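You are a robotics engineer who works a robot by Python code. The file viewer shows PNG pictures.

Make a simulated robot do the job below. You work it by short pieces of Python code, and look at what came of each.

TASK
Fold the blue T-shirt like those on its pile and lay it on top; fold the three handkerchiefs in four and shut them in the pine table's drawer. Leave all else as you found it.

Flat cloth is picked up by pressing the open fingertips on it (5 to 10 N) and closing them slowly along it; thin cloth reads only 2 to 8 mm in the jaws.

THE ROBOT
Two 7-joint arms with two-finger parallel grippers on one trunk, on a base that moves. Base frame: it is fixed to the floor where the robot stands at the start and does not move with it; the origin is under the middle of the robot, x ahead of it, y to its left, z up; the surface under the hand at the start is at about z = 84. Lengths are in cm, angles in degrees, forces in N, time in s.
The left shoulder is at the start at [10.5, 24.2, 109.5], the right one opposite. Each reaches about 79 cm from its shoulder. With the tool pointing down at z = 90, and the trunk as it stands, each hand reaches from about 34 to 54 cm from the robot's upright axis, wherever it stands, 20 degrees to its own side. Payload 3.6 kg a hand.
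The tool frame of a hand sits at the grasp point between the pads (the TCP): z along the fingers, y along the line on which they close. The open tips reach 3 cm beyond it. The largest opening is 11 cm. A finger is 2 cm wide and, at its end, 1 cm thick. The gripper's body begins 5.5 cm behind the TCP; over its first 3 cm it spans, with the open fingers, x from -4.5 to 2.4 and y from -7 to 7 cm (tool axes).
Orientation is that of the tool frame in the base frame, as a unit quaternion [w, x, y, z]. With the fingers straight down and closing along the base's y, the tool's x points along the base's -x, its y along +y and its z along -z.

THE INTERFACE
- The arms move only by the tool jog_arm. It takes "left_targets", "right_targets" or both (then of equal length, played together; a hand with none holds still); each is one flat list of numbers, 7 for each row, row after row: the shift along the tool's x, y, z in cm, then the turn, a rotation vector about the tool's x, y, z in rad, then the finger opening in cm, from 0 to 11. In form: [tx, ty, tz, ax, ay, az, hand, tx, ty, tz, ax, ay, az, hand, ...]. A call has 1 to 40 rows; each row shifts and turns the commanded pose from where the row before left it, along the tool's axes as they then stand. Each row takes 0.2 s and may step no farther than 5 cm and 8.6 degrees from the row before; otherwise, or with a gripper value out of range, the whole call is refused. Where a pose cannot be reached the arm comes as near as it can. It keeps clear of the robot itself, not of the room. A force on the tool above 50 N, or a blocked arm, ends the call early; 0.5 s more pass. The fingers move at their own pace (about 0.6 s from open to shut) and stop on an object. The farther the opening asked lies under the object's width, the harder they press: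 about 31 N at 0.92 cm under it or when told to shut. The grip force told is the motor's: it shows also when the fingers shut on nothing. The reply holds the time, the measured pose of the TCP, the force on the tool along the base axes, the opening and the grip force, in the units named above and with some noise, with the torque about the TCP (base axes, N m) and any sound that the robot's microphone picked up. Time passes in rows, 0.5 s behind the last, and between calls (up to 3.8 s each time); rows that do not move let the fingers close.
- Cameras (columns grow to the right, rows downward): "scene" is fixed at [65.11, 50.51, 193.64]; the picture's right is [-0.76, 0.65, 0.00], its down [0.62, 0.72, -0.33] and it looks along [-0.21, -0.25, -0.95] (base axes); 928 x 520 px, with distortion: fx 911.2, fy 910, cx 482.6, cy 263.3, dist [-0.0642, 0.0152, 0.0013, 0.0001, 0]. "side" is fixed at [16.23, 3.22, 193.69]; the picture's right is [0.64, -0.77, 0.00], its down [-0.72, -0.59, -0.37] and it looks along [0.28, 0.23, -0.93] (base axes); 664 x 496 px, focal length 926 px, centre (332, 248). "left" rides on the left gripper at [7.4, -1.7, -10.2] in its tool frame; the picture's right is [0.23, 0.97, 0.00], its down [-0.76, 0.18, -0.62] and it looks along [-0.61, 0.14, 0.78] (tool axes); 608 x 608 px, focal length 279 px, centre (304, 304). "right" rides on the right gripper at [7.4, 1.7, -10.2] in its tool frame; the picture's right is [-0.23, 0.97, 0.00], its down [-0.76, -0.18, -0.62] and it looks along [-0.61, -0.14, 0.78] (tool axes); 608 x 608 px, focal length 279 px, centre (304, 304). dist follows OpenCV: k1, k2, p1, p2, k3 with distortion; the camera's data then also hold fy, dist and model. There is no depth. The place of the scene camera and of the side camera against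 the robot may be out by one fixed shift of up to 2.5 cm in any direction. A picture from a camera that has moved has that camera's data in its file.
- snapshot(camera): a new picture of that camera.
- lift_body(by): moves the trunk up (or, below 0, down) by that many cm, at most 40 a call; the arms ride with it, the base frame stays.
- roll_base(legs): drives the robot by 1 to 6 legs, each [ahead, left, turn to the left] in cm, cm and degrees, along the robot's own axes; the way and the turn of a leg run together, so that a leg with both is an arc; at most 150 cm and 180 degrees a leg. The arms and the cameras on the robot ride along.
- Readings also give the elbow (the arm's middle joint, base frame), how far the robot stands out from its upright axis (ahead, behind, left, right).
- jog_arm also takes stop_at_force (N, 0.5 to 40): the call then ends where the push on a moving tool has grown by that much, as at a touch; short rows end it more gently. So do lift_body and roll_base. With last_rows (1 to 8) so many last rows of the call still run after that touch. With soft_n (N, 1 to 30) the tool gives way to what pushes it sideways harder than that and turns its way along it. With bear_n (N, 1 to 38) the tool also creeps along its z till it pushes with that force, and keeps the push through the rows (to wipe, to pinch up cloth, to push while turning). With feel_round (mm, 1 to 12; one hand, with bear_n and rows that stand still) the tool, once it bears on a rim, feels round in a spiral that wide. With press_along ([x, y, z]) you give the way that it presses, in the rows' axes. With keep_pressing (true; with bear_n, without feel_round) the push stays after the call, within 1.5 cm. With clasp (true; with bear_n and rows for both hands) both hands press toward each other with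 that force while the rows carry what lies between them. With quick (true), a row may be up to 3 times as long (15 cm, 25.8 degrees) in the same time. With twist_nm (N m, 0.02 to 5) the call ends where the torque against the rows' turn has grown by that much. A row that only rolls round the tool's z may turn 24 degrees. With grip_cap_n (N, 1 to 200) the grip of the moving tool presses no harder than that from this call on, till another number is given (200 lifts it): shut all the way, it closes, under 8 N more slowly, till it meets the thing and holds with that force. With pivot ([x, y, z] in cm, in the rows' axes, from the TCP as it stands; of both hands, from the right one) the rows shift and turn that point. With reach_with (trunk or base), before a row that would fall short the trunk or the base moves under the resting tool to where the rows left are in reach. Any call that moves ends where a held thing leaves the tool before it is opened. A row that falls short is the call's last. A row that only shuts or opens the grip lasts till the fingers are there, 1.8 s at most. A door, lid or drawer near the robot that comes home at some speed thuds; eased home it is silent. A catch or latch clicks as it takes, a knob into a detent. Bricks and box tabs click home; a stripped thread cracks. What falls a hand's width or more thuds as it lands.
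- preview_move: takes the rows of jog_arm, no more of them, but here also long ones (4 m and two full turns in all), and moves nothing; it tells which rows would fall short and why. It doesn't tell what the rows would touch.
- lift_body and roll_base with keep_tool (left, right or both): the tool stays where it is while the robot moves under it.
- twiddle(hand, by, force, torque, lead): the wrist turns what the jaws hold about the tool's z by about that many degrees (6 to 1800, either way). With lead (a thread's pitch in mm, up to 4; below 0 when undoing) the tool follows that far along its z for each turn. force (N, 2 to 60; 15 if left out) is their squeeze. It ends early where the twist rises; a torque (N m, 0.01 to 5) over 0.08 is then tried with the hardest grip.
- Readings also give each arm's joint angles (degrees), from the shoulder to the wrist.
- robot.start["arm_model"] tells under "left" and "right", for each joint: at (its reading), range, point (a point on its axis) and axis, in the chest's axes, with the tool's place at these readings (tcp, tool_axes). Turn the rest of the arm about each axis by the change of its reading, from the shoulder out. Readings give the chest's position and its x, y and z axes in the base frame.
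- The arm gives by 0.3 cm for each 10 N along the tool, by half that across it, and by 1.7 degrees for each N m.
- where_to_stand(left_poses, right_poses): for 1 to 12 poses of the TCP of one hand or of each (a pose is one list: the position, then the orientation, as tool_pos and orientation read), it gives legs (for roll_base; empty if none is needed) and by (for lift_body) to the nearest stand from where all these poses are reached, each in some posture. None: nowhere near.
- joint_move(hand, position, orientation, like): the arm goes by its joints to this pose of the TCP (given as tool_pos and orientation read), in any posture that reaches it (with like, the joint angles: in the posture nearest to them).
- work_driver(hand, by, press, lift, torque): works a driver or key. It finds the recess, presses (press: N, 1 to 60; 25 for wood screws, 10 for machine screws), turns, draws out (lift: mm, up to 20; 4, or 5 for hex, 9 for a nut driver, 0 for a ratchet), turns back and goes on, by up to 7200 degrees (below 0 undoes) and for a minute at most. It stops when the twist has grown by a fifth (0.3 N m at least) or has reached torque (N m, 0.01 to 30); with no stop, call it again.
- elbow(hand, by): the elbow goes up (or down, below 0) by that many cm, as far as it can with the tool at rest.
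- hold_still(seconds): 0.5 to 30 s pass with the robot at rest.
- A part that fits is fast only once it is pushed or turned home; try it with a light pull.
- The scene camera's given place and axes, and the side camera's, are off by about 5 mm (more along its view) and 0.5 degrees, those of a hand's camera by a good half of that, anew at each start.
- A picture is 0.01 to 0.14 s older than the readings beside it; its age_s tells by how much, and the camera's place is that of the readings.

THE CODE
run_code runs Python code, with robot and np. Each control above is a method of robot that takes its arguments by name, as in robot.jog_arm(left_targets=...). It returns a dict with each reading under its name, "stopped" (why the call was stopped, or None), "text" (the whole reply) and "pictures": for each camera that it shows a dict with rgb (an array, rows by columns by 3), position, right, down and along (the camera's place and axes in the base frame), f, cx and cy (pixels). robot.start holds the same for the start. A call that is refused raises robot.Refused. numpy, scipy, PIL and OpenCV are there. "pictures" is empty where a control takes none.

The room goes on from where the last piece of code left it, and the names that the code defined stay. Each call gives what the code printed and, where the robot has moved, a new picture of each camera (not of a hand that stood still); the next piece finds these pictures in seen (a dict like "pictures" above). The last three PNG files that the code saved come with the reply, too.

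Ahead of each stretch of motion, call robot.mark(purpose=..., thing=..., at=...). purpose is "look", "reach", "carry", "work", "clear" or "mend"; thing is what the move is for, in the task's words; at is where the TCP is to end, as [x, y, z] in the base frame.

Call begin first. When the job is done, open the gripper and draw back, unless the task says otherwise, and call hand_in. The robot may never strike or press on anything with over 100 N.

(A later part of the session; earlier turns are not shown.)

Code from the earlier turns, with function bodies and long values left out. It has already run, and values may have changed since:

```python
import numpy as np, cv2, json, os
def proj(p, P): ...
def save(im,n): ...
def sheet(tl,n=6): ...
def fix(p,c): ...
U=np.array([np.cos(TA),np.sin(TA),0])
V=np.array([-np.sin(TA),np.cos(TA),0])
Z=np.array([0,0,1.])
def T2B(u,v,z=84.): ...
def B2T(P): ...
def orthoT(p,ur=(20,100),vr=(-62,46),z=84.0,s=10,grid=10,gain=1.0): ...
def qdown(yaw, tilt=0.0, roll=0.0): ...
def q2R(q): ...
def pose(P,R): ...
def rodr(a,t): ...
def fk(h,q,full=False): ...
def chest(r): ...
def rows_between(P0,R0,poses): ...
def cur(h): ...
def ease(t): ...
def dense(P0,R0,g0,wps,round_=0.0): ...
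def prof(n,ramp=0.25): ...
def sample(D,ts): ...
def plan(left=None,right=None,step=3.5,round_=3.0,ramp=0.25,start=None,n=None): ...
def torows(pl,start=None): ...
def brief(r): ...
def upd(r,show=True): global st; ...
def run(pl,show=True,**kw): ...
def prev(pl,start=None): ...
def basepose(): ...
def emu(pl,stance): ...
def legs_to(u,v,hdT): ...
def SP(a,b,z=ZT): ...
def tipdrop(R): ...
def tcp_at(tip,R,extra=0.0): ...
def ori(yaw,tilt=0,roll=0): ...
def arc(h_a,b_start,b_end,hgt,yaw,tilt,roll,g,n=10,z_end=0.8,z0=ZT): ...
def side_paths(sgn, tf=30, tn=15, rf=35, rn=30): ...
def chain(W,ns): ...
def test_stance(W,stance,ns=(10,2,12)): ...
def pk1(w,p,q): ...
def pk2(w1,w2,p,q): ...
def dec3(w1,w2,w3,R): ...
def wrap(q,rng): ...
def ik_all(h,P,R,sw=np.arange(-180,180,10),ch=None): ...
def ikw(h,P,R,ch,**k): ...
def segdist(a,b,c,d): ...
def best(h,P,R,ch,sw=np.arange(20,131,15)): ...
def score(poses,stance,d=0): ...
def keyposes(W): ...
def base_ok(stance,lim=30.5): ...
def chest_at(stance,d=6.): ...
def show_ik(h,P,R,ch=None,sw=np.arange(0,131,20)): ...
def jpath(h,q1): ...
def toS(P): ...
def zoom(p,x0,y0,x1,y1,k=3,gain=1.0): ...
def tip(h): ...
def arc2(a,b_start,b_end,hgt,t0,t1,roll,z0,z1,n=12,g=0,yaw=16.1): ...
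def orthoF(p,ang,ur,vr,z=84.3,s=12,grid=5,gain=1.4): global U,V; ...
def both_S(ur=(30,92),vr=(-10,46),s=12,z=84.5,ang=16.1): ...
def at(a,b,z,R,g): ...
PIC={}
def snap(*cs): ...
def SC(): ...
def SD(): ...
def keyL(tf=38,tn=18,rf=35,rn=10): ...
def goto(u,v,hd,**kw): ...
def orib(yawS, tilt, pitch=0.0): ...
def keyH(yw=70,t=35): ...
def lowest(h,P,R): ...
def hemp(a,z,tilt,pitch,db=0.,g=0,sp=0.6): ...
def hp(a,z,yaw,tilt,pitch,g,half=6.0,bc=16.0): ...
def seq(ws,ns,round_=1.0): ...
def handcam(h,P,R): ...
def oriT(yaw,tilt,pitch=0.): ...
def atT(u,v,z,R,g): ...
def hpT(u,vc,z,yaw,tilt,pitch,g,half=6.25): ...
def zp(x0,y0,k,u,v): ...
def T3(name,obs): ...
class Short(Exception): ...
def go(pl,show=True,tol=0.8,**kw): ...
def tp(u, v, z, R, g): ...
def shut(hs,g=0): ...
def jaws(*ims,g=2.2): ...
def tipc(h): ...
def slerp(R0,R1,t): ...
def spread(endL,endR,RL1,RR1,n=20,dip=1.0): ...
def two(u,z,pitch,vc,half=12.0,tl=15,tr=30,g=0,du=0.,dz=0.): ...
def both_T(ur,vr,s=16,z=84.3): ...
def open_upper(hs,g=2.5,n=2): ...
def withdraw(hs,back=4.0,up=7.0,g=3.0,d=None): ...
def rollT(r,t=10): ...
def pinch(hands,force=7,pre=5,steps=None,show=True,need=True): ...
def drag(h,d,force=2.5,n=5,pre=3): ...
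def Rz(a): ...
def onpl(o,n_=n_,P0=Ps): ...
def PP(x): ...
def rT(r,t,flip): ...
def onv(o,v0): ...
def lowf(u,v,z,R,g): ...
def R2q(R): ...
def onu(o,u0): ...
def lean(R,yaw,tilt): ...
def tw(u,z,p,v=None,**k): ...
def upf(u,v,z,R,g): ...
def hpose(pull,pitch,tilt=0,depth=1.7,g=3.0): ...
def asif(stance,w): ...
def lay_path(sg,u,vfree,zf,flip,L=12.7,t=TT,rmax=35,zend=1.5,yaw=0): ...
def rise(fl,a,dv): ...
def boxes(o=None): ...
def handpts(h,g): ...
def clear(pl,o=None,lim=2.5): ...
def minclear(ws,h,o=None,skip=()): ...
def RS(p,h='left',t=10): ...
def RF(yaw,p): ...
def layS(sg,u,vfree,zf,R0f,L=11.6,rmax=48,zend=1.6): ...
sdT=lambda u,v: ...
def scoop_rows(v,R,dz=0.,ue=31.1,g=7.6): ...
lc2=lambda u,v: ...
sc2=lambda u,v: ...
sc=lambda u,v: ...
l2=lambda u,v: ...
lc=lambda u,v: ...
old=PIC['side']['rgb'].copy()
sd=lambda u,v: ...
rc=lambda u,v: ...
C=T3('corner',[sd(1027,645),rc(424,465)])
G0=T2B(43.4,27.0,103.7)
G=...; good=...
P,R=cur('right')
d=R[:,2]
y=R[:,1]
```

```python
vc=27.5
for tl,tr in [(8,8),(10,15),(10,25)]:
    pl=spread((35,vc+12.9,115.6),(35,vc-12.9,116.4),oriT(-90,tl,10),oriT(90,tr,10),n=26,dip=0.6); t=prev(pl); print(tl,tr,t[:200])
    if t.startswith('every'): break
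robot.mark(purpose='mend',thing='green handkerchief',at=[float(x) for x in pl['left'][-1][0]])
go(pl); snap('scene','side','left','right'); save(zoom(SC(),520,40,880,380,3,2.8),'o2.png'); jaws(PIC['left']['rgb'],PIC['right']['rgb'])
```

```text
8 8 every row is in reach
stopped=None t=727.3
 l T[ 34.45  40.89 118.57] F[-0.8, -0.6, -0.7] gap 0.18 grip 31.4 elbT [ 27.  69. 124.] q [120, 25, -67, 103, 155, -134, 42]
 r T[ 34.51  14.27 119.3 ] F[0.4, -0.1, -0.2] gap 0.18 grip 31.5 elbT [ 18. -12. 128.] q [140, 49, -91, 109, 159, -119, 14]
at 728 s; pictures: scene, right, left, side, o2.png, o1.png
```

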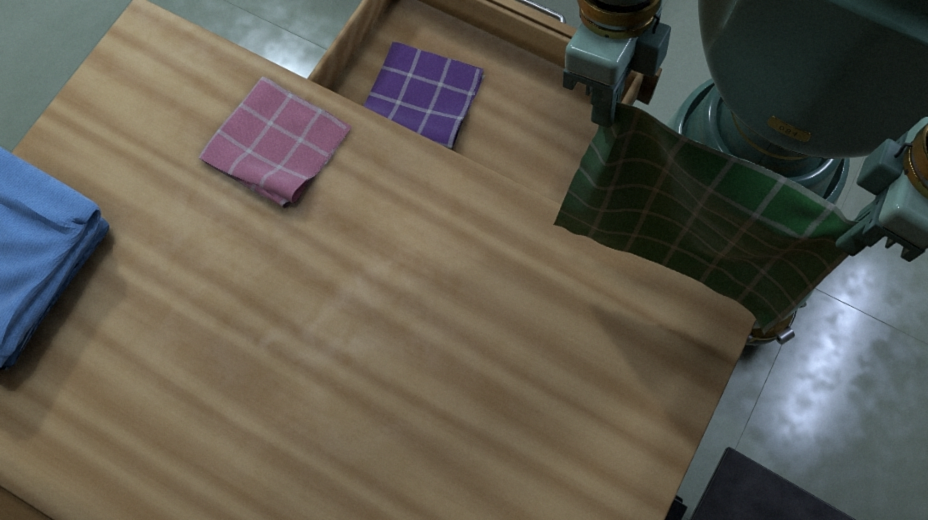

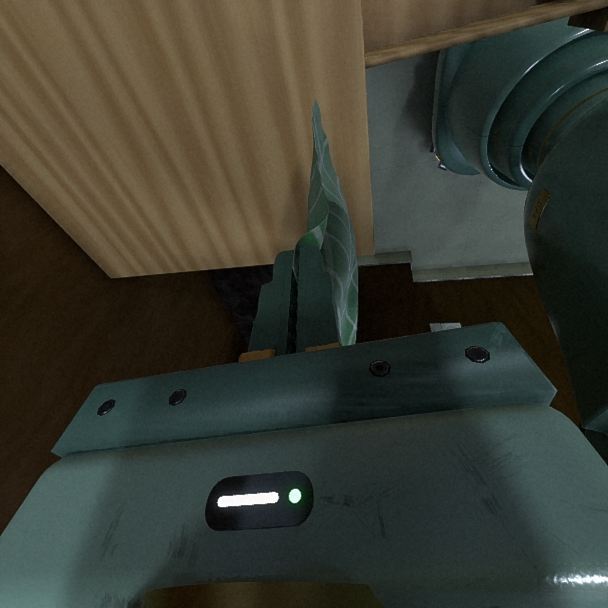

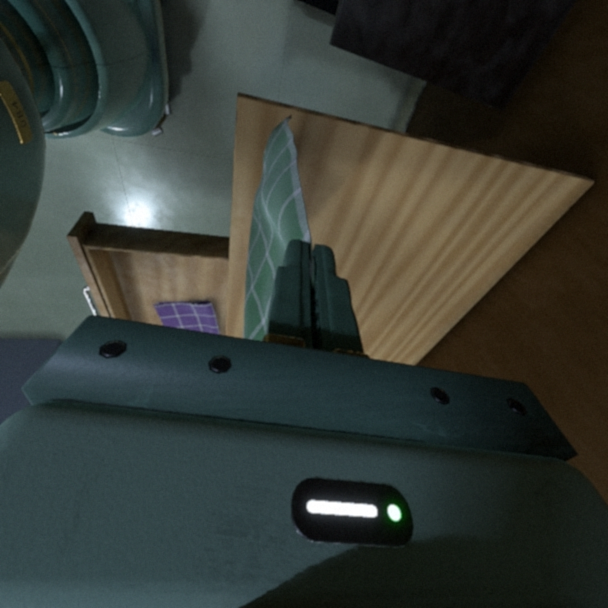

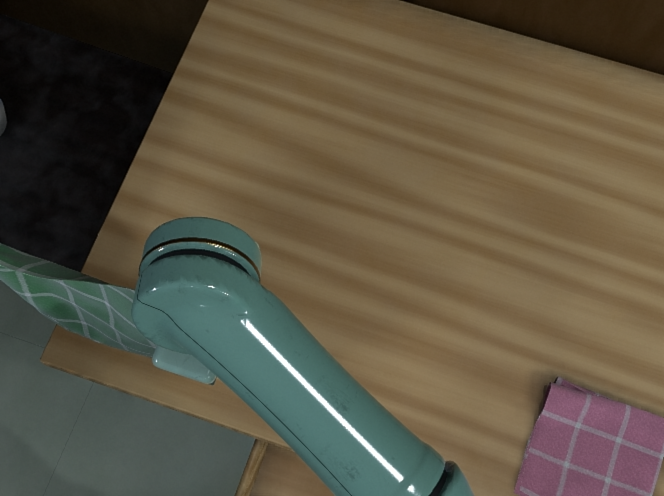

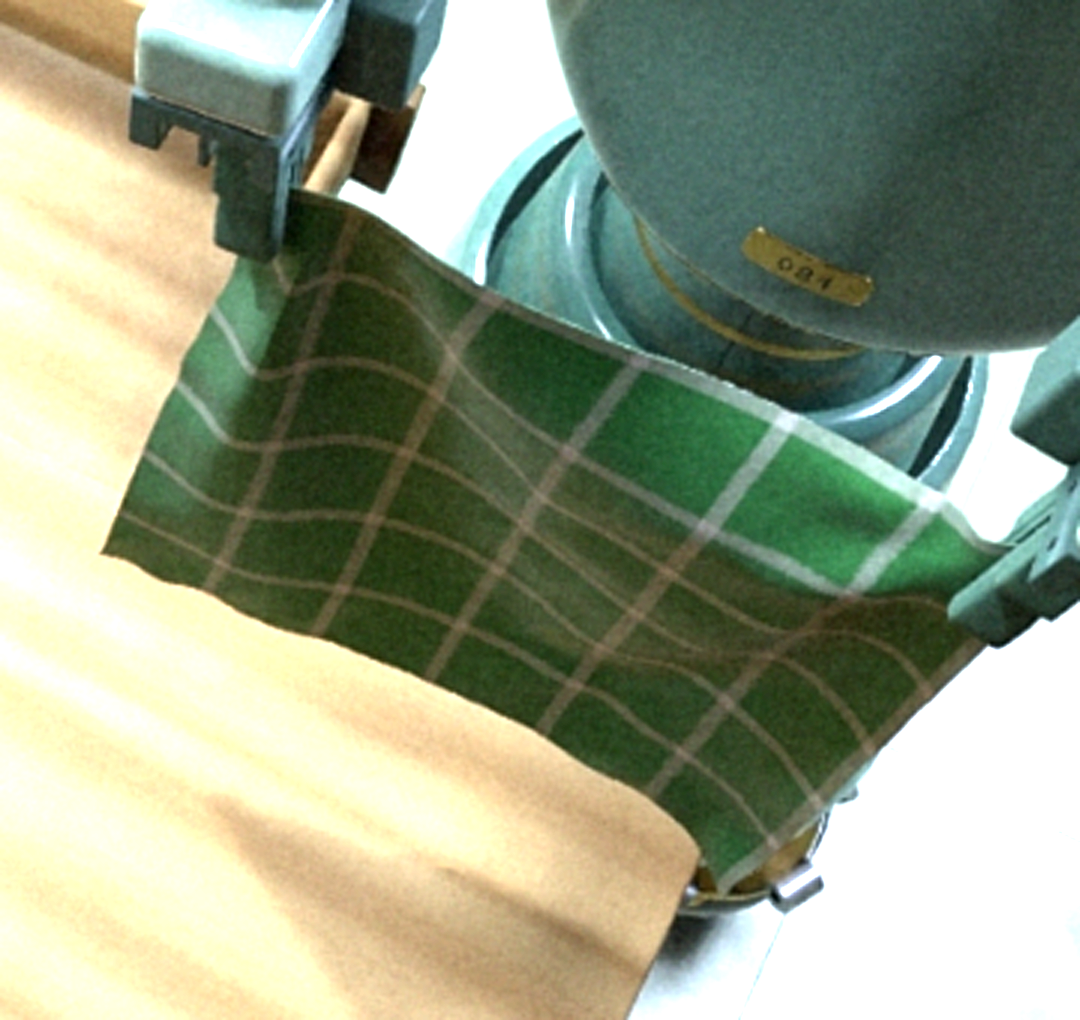

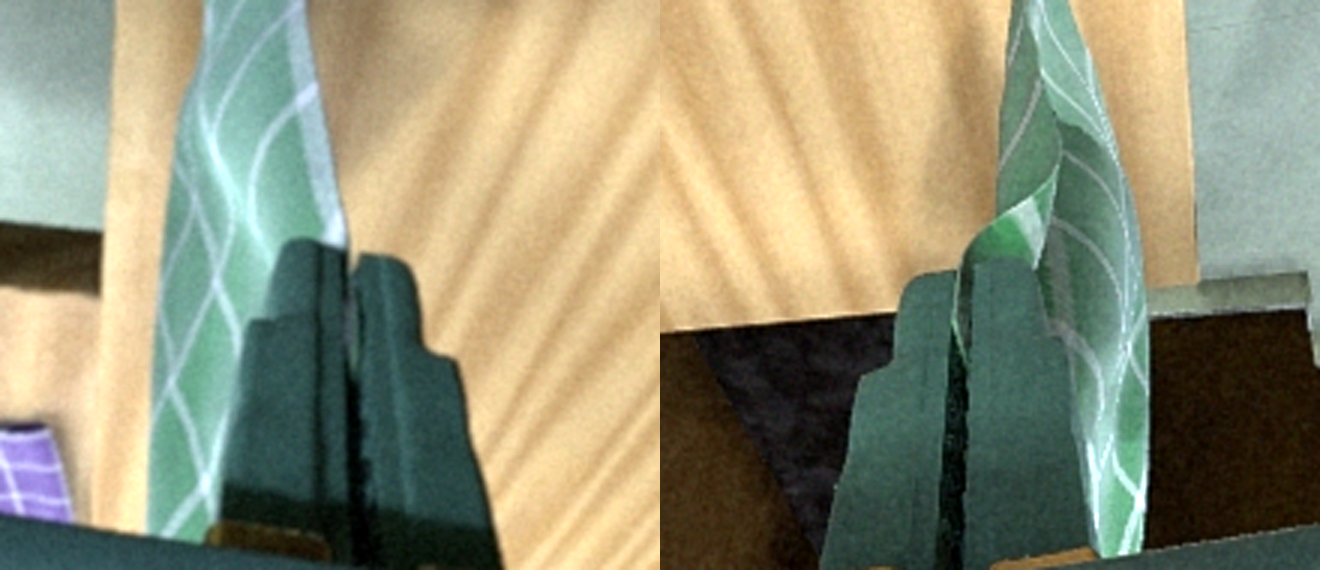

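```python
snap('scene','side','left','right'); sc=lambda u,v:(SC(),)+zp(520,40,3,u,v)
save(np.hstack([zoom(SC(),520,40,880,380,2,2.8),zoom(PIC['left'],240,90,340,260,4,2.2),zoom(PIC['right'],270,90,370,260,4,2.2)]),'o1.png')
T3('bottom R',[sc(105,552),(PIC['right'],316,99)]); T3('bottom L',[sc(722,888),(PIC['left'],291,117)])
H=13.5; vc=28.7; DZ=-0.4; TL,TR=4,0
def tw(u,z,p,v=None,**k): return two(u,z,p,vc if v is None else v,H,TL,TR,**k)
w1=[tw(28,114.5,10,vc-1,dz=DZ),tw(26.5,112,10,dz=DZ),tw(26.5,107.5,10,dz=DZ)]
w2=[tw(34,106.5,10,dz=DZ),tw(44,102.5,10,dz=DZ),tw(53,95,10,dz=DZ*0.6),tw(58.0,89,10)]
pl=seq([w1,w2],[9,18],round_=2.0); print(prev(pl))
```

```text
bottom R [36.9 12.6 90.2] [0.08 0.08]
bottom L [37.3 40.6 88.6] [0.01 0.01]
every row is in reach
at 728 s; pictures: scene, side, o1.png
```

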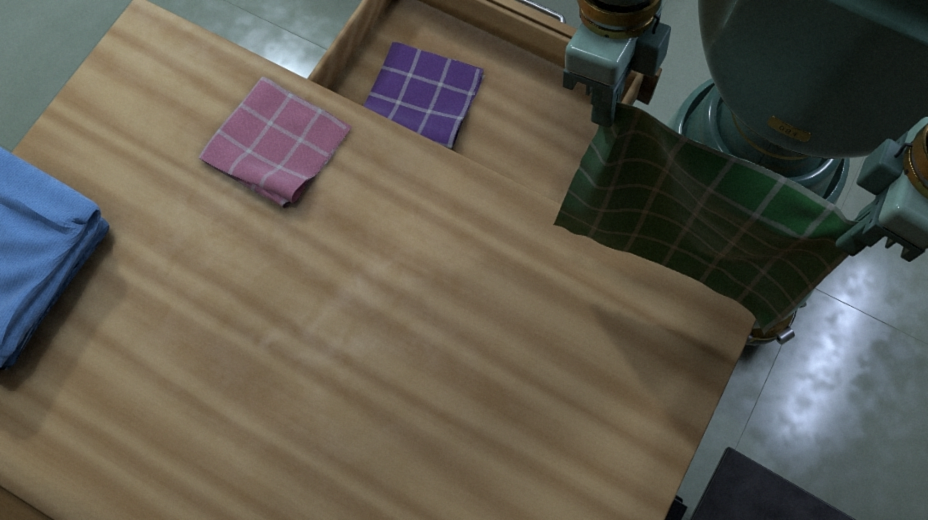

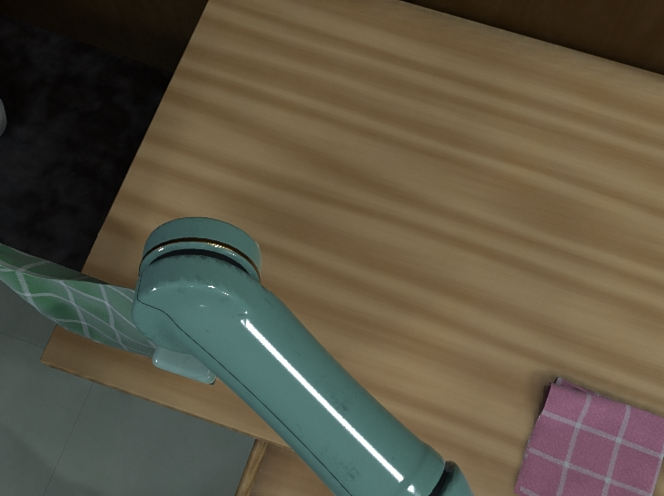

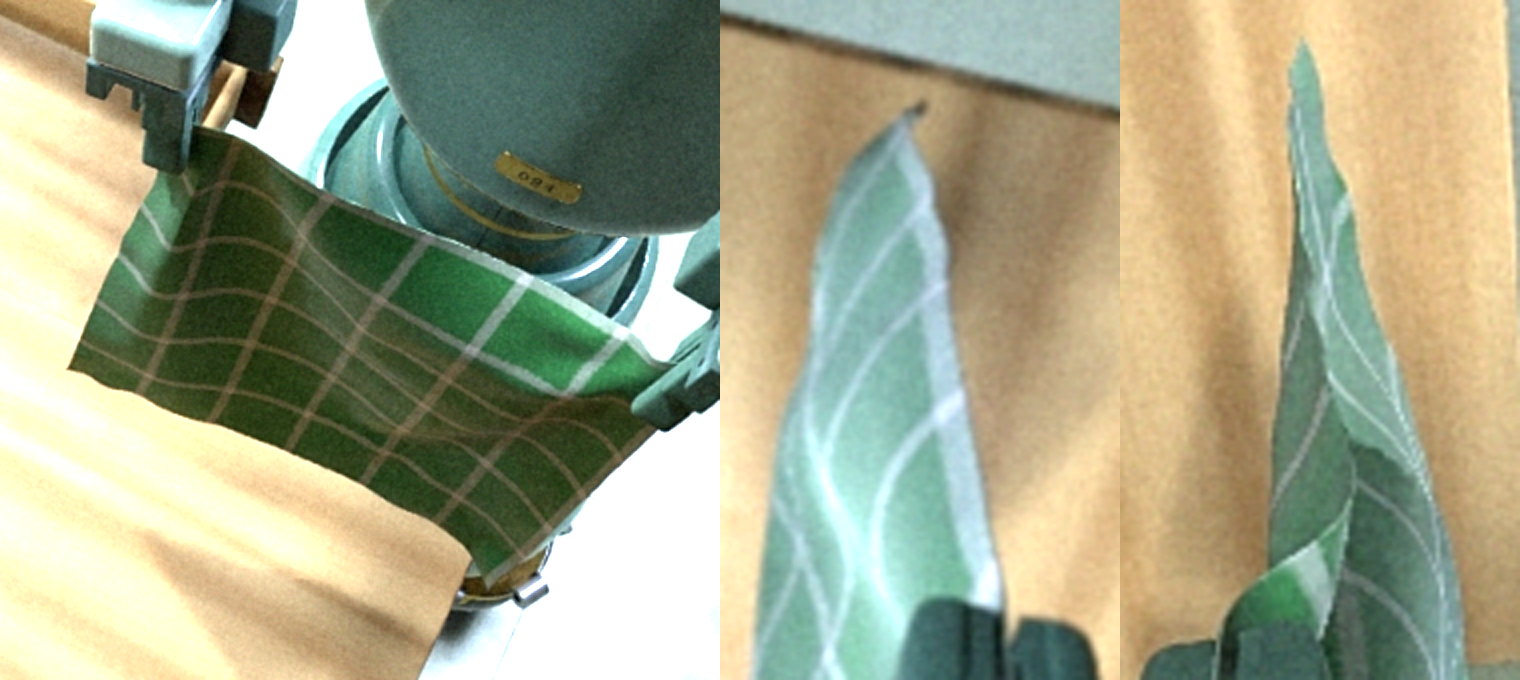

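```python
H=13.4; vc=29.4; DZ=0.4; TL,TR=4,0
w1=[tw(28,114.5,10,vc-1,dz=DZ),tw(26.5,111.5,10,dz=DZ),tw(26.5,107,10,dz=DZ)]
w2=[tw(34,106,10,dz=DZ),tw(44,102,10,dz=DZ),tw(53,94.7,10,dz=DZ*0.6,du=0.2),tw(58.3,89,10,du=0.4)]
pl=seq([w1],[9],round_=2.0)
robot.mark(purpose='mend',thing='green handkerchief, first fold',at=[float(x) for x in w2[-1][0][0]])
go(pl); snap('scene','side','left'); save(zoom(SC(),560,20,900,330,3,2.8),'o1.png')
```

```text
stopped=None t=730.3
 l T[ 26.01  43.05 110.3 ] F[-0.8, -0.2, -0.3] gap 0.18 grip 31.1 elbT [ 26.  72. 122.] q [116, 31, -70, 129, 150, -124, 54]
 r T[ 25.97  16.03 109.55] F[0.3, 0.0, -0.3] gap 0.18 grip 30.6 elbT [ 18. -13. 127.] q [138, 51, -94, 137, 148, -108, 30]
at 731 s; pictures: scene, right, left, side, o1.png
```

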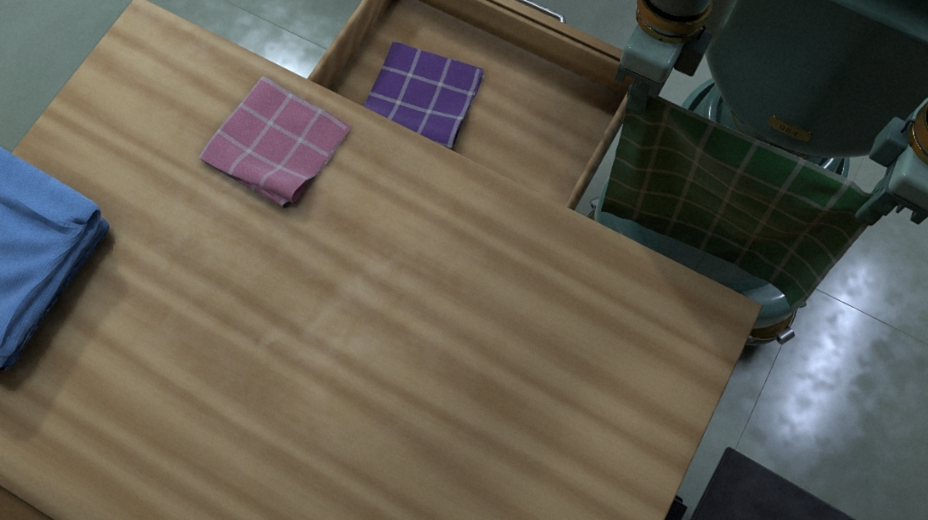

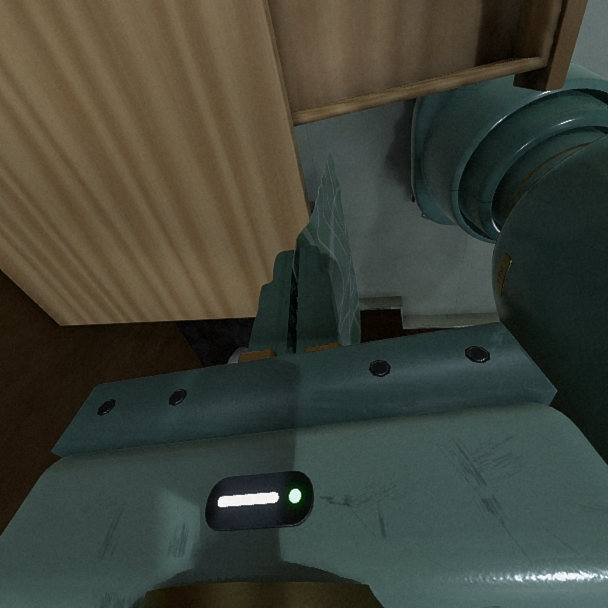

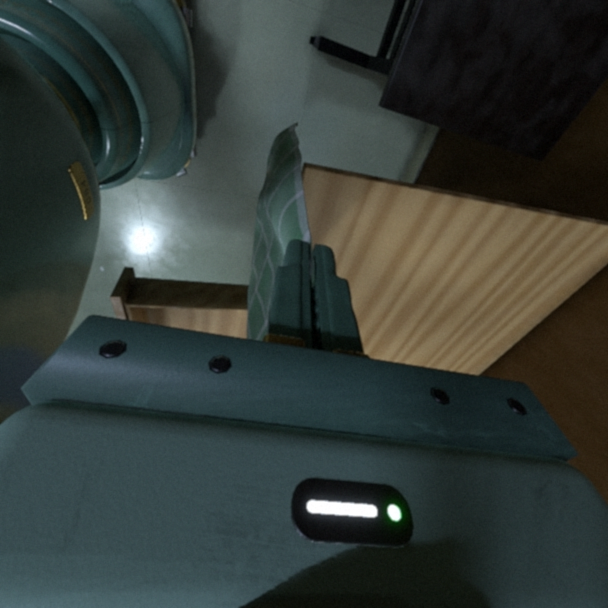

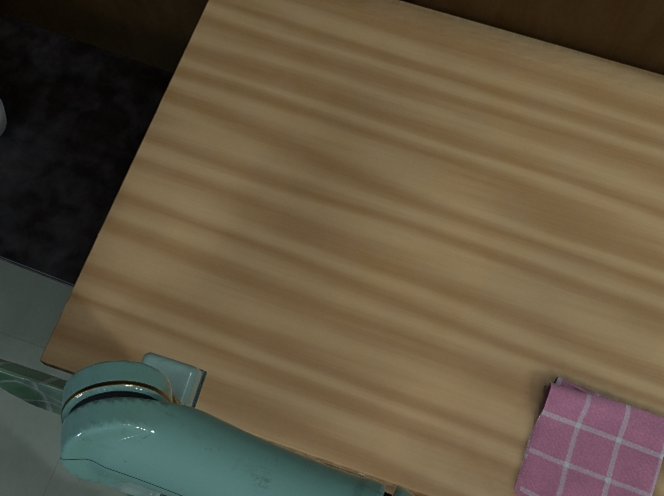

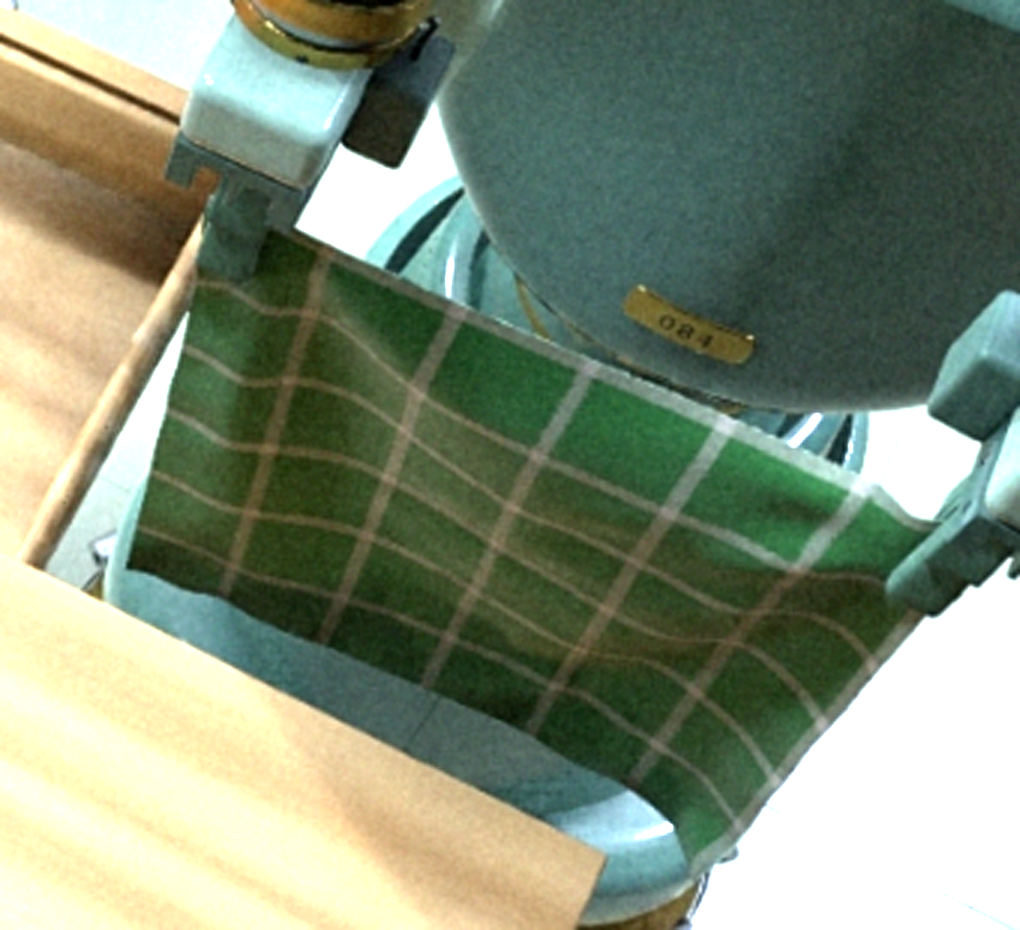

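```python
pl=seq([w2],[18],round_=2.0); go(pl); snap('scene','side'); both_T((26,66),(8,48),15)
```

```text
stopped=None t=735.0
 l T[58.14 43.16 92.01] F[-0.7, 0.0, -0.3] gap 0.18 grip 31.6 elbT [ 30.  59. 106.] q [84, 5, -54, 50, 88, -112, -20]
 r T[57.33 15.9  91.9 ] F[0.4, -0.1, -0.5] gap 0.18 grip 30.9 elbT [ 30.   0. 112.] q [98, 24, -91, 62, 111, -96, -22]
at 735 s; pictures: scene, right, left, side, o1.png
```

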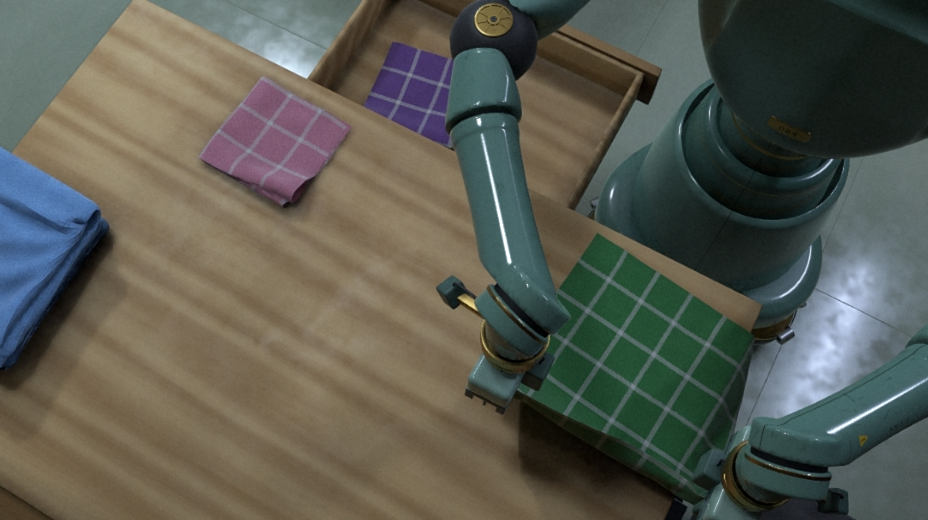

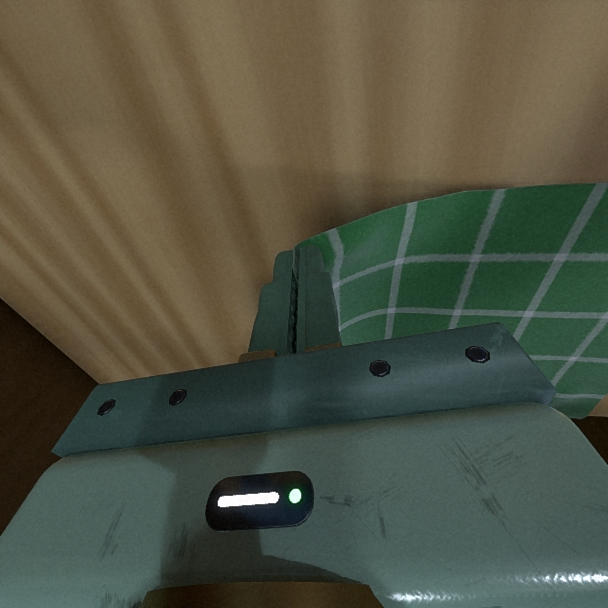

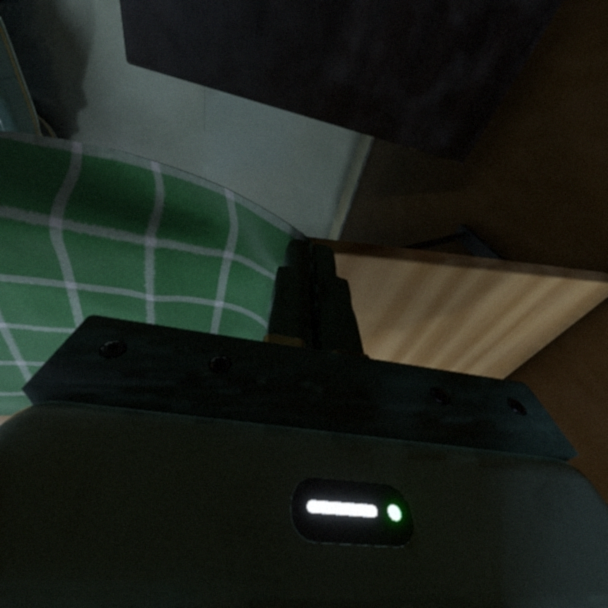

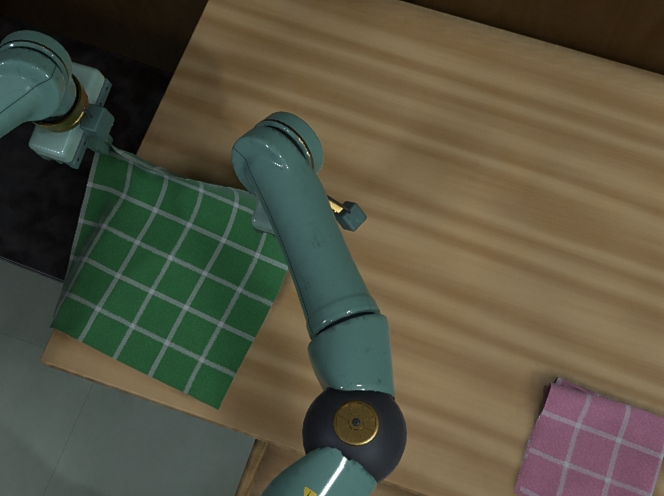

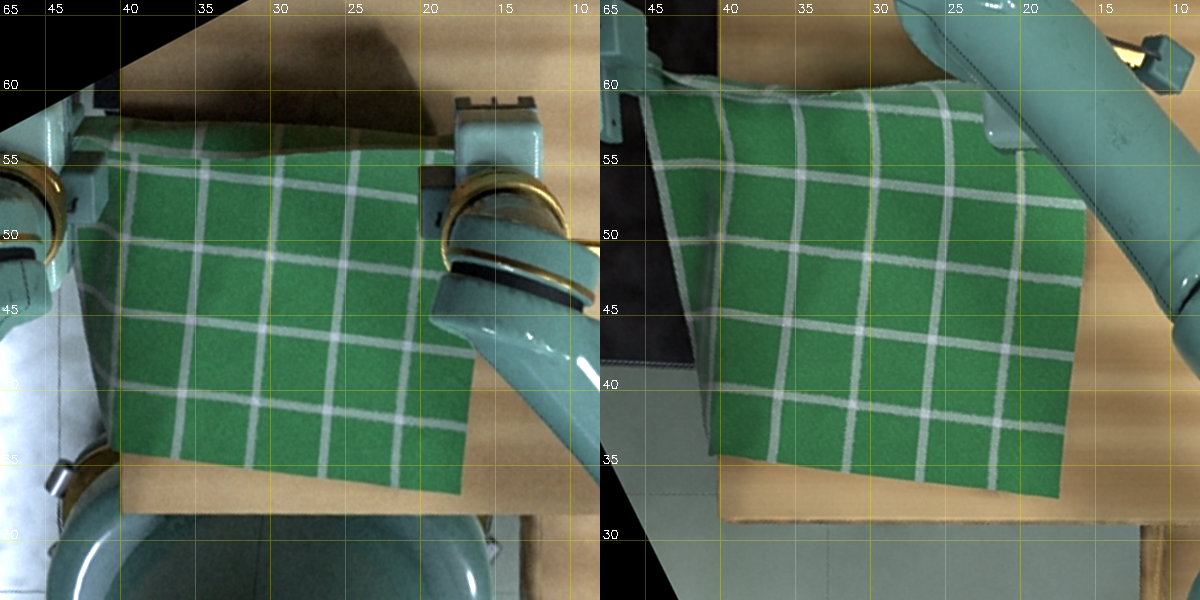

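```python
YW=-6.4; e2=Rz(YW)@U; e1=Rz(YW)@V; M0=T2B(34.55,31.85,0)
def tf(s,z,p,k=1.0):
    c=M0+e2*s+Z*z; out=[]
    for sg,yaw,tl in ((1,-90,TL),(-1,90,TR)):
        R=Rz(YW*k)@oriT(yaw,tl,p); out.append((c+e1*sg*H-e2*sg*0.35*k-3*R[:,2],R,0))
    return tuple(out)
print([B2T(x[0]+3*x[1][:,2]).round(1) for x in tf(22.5,92,10,0.5)],[B2T(x[0]+3*x[1][:,2]).round(1) for x in tf(2.8,86.3,50)])
robot.mark(purpose='mend',thing='green handkerchief, first fold',at=[float(x) for x in tf(2.8,86.3,50)[0][0]])
pl=seq([[tf(22.3,92,10,0.5),tf(19.2,93.6,20)]],[5],round_=2.0); go(pl,show=False)
r=upd(robot.roll_base(legs=[[-7,0.8,0]]),False); print(B2T(basepose()[0]),basepose()[1]-20.8)
pl=seq([[tf(6.2,90.3,42),tf(2.9,86.4,50)]],[8],round_=2.0); go(pl); snap('scene','side','left','right'); both_T((26,56),(8,50),15)
```

```text
[array([58.2, 42.7, 92. ]), array([55.6, 16. , 92. ])] [array([38.5, 44.9, 86.3]), array([36.2, 18.2, 86.3])]
[-16.14142492  34.32932276   0.        ] 0.1999999999999993
stopped=None t=740.8
 l T[36.29 45.35 88.38] F[-1.2, -0.3, -1.4] gap 0.18 grip 30.9 elbT [11. 74. 94.] q [52, 34, -62, 123, 40, -95, 0]
 r T[33.89 18.5  88.35] F[1.6, -1.0, -1.3] gap 0.18 grip 30.8 elbT [ 18.  -8. 108.] q [91, 41, -108, 129, 53, -106, 50]
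at 741 s; pictures: scene, right, left, side, o1.png
```

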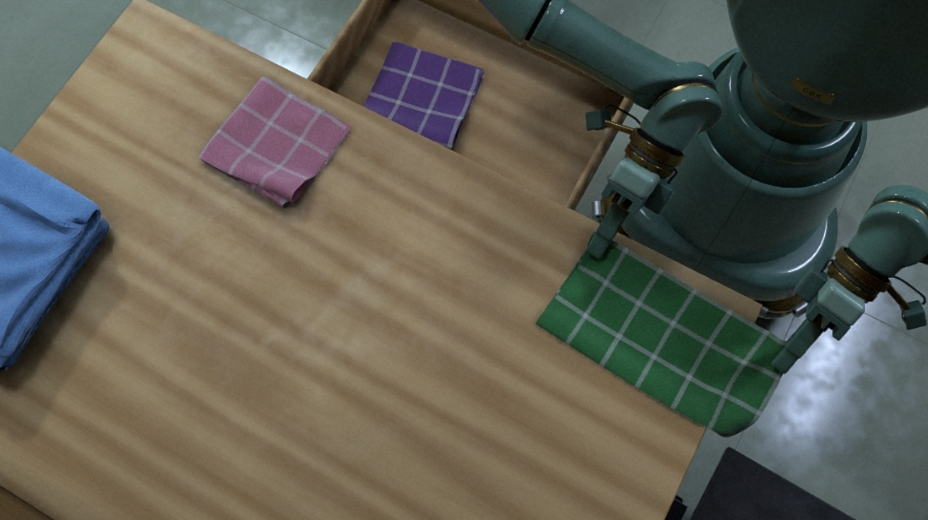

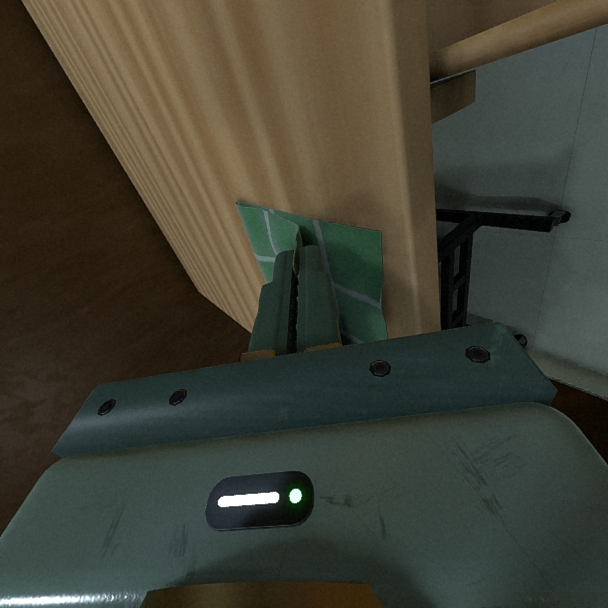

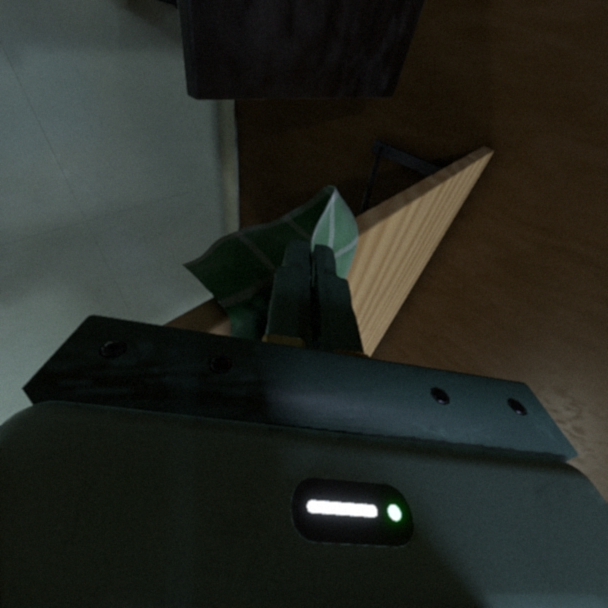

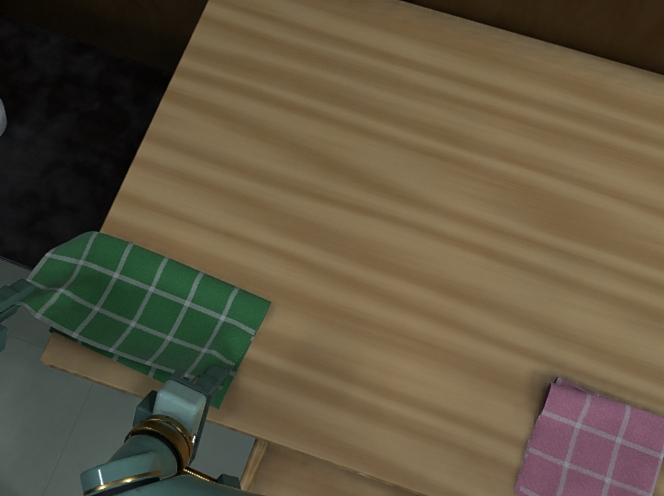

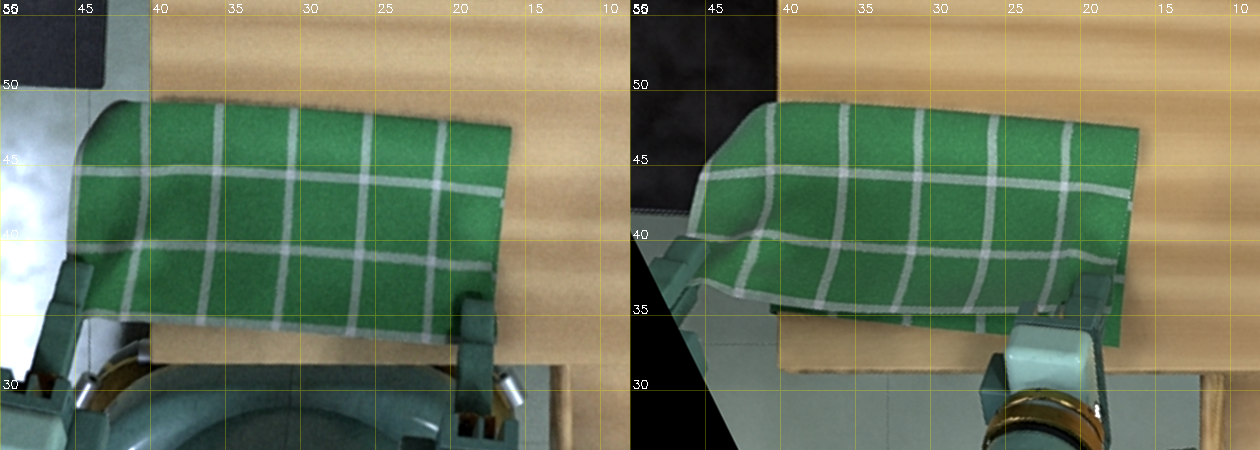

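```python
a,b=tf(2.7,85.5,50); pl=plan(left=[(a[0]-V*0.3,a[1],0)],right=[b],n=3); go(pl,show=False)
robot.mark(purpose='clear',thing='green handkerchief',at=[float(x) for x in T2B(38,-5,103)])
go(open_upper(['left','right']),show=False)
PL,RL=cur('left'); PR,RR=cur('right'); uc=42.9; good=None
for t_,yw in [(10,-6),(20,-6),(30,-6)]:
    RC=Rz(yw)@rT(-90,t_-6,1)
    wl=[(PL+V*4.0-U*1.0+Z*0.2,RL,3),tp(40.5,52,85.5,slerp(RL,RC,0.65),5),lowf(uc-0.5,48.0,78.6,RC,7.6)]
    wr=[(PR-V*2.5-U*2.5+Z*0.2,RR,3),(PR-V*4.0-U*2.5+Z*4,RR,3),tp(38,2,100,oriT(55,12,15),4)]
    pl=plan(left=wl,right=wr,n=20,round_=2.0); t=prev(pl); print(t_,t[:200])
    if t.startswith('every'): good=pl; break
if good:
    clear(good)
    robot.mark(purpose='reach',thing='green handkerchief',at=[float(x) for x in wl[-1][0]])
    go(good); snap('scene','side','left'); both_T((26,56),(8,52),14); save(zoom(PIC['left'],130,30,480,380,3,2.8),'o2.png')
```

```text
10 every row is in reach
left {}
right {('fing', 'slab'): (0.5, 0)}
stopped=None t=747.6
 l T[42.37 50.86 82.65] F[-2.7, -1.5, -0.9] gap 7.57 grip 0.0 elbT [19. 65. 98.] q [73, 16, -119, 13, -13, 118, -75]
 r T[ 36.96   1.49 102.73] F[0.3, -0.4, 0.4] gap 3.98 grip 0.0 elbT [  6. -18. 117.] q [115, 70, -94, 109, 117, -87, 9]
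at 748 s; pictures: scene, right, left, side, o1.png, o2.png
```

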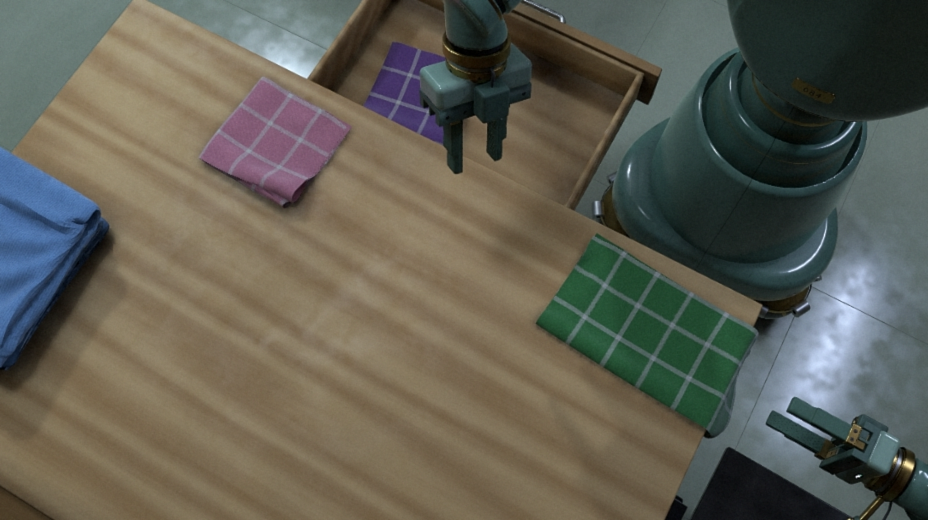

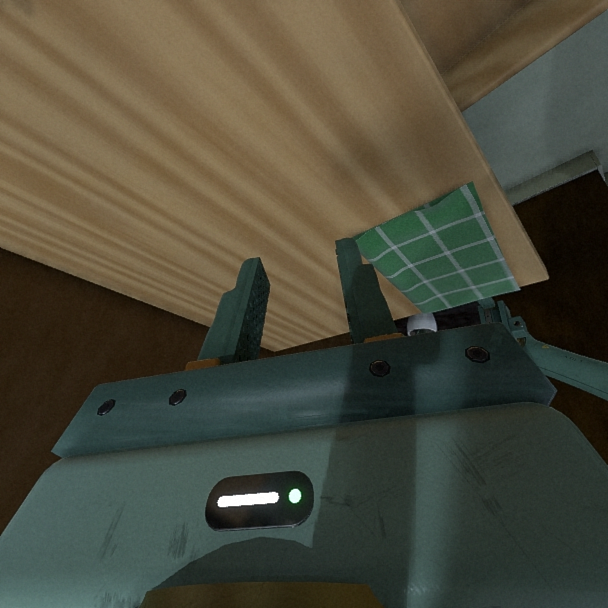

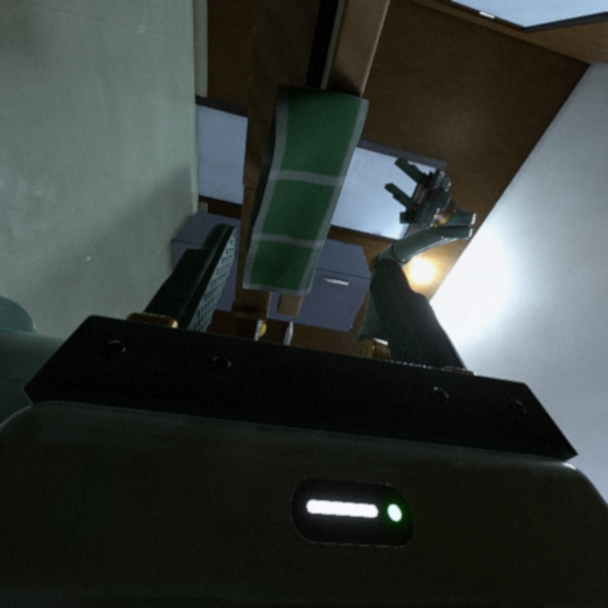

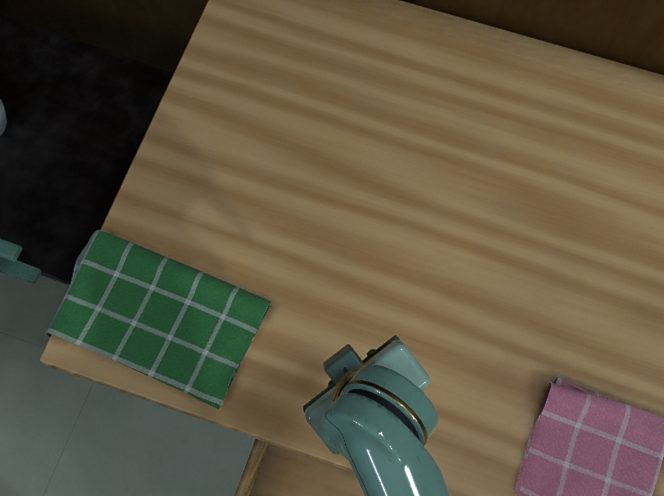

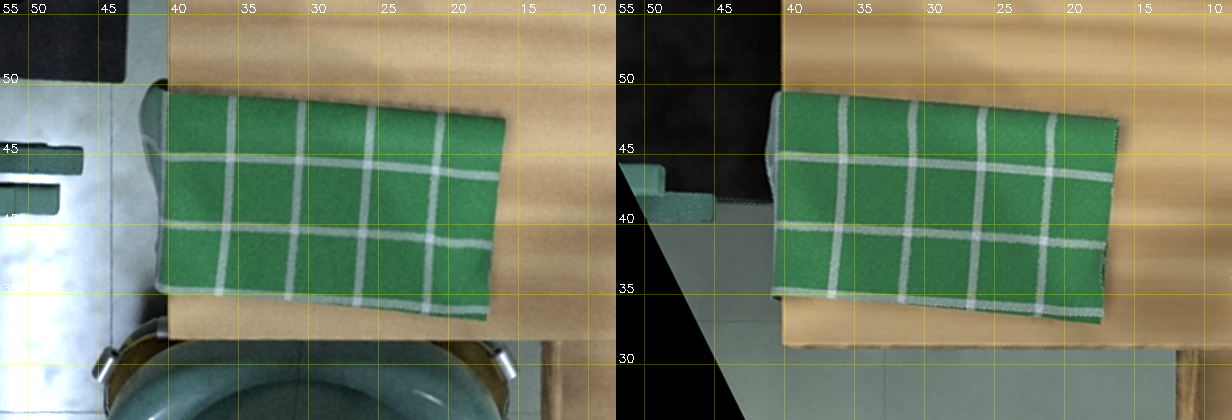

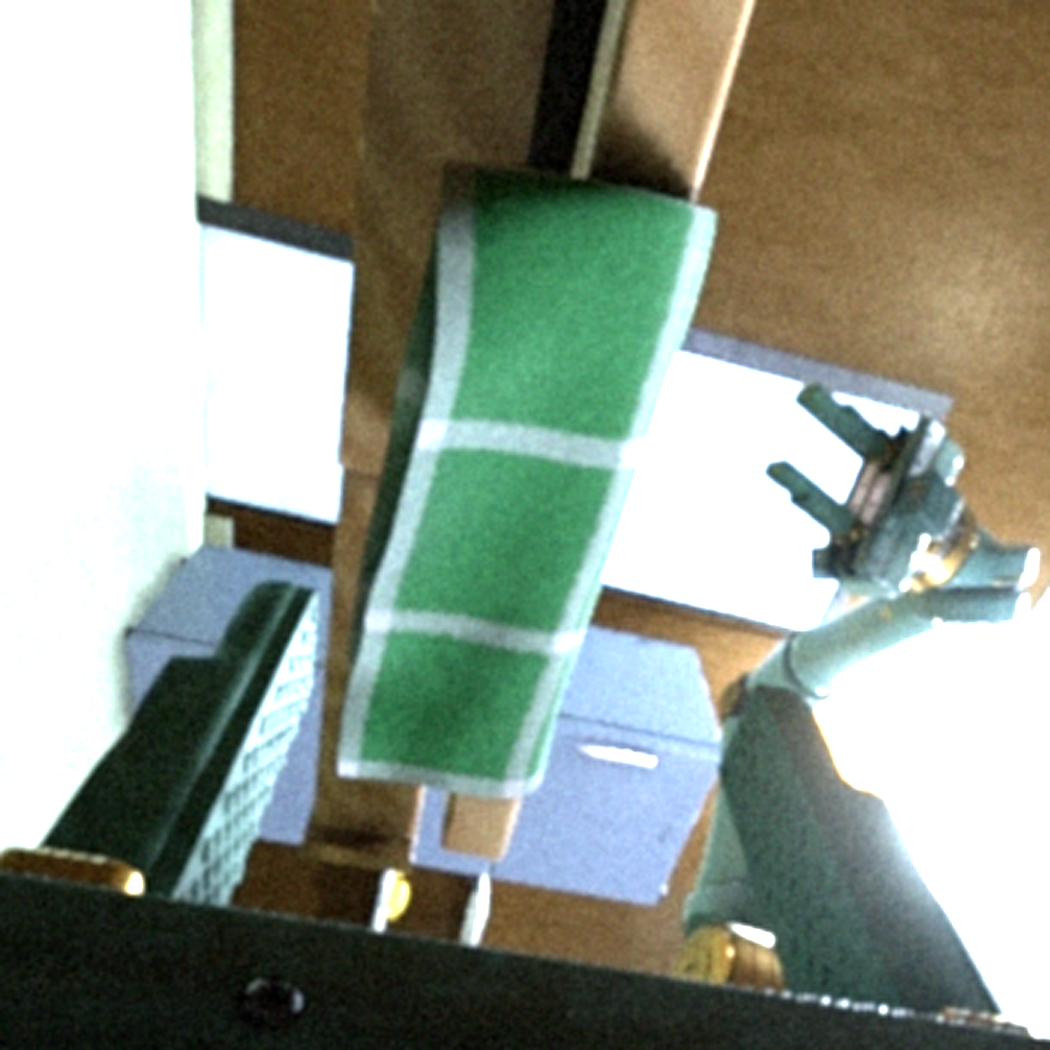

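```python
p=PIC['left']; lc=lambda u,v:(p,)+zp(130,30,3,u,v); scT=lambda u,v:(SC(),)+tuple(proj(SC(),T2B(u,v,84.3)))
T3('edge l1',[lc(420,432),scT(46.0,41.8)]); T3('edge l2',[lc(366,622),scT(41.3,40.8)])
for nm,px,v0 in [('l1',(420,432),41.3),('l2',(366,622),40.6),('under',(400,380),39.8),('under2',(365,570),39.8),('slab bot',(618,80),40.2),('slab top',(728,80),40.2),('bot near',(445,830),40.2),('top near',(508,830),40.2)]: print(nm,onv(lc(*px),v0).round(2))
P,R=cur('left'); y=R[:,1]*np.sign(R[2,1]); print('lower tip',B2T(P+3*R[:,2]-y*3.79),B2T(R[:,2]))
uc=42.4
pts=[(45.5,78.1),(43,77.8),(40.5,77.8),(38.4,77.9),(38.2,78.7),(38.9,79.3),(39.8,79.9),(40.6,80.6),(41.3,81.4),(41.8,82.3),(42.0,83.2),(42.0,84.0)]
RC=Rz(-6)@rT(-90,4,1)
rows=[lowf(uc,v,z,RC,7.6 if i<9 else 7.6-(i-8)*0.7) for i,(v,z) in enumerate(pts)]
print(prev({'left':rows})); clear({'left':rows})
```

```text
edge l1 [44.7 42.5 79.9] [0.06 0.06]
edge l2 [39.6 41.6 79.1] [0.03 0.03]
l1 [44.3 41.3 79.8]
l2 [39.  40.6 79.1]
under [44.8 39.8 79.1]
under2 [40.1 39.8 78.8]
slab bot [50.9 40.2 82.5]
slab top [51.3 40.2 84.5]
bot near [31.9 40.2 82.3]
top near [32.4 40.2 84.3]
lower tip [42.30180846 47.8606556  78.85868795] [-3.06329507e-02 -9.99530596e-01 -4.58816932e-04]
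left hand would fall short: row 1 (row 1: the arm is stretched; short by 2.5 cm and 1.0 degrees; another posture of the arm reaches the last pose; with reach_with the robot looks for a place from which the rows are in reach)
left {('fing', 'slab'): (1.0, 7)}
at 748 s; pictures: scene, side
```

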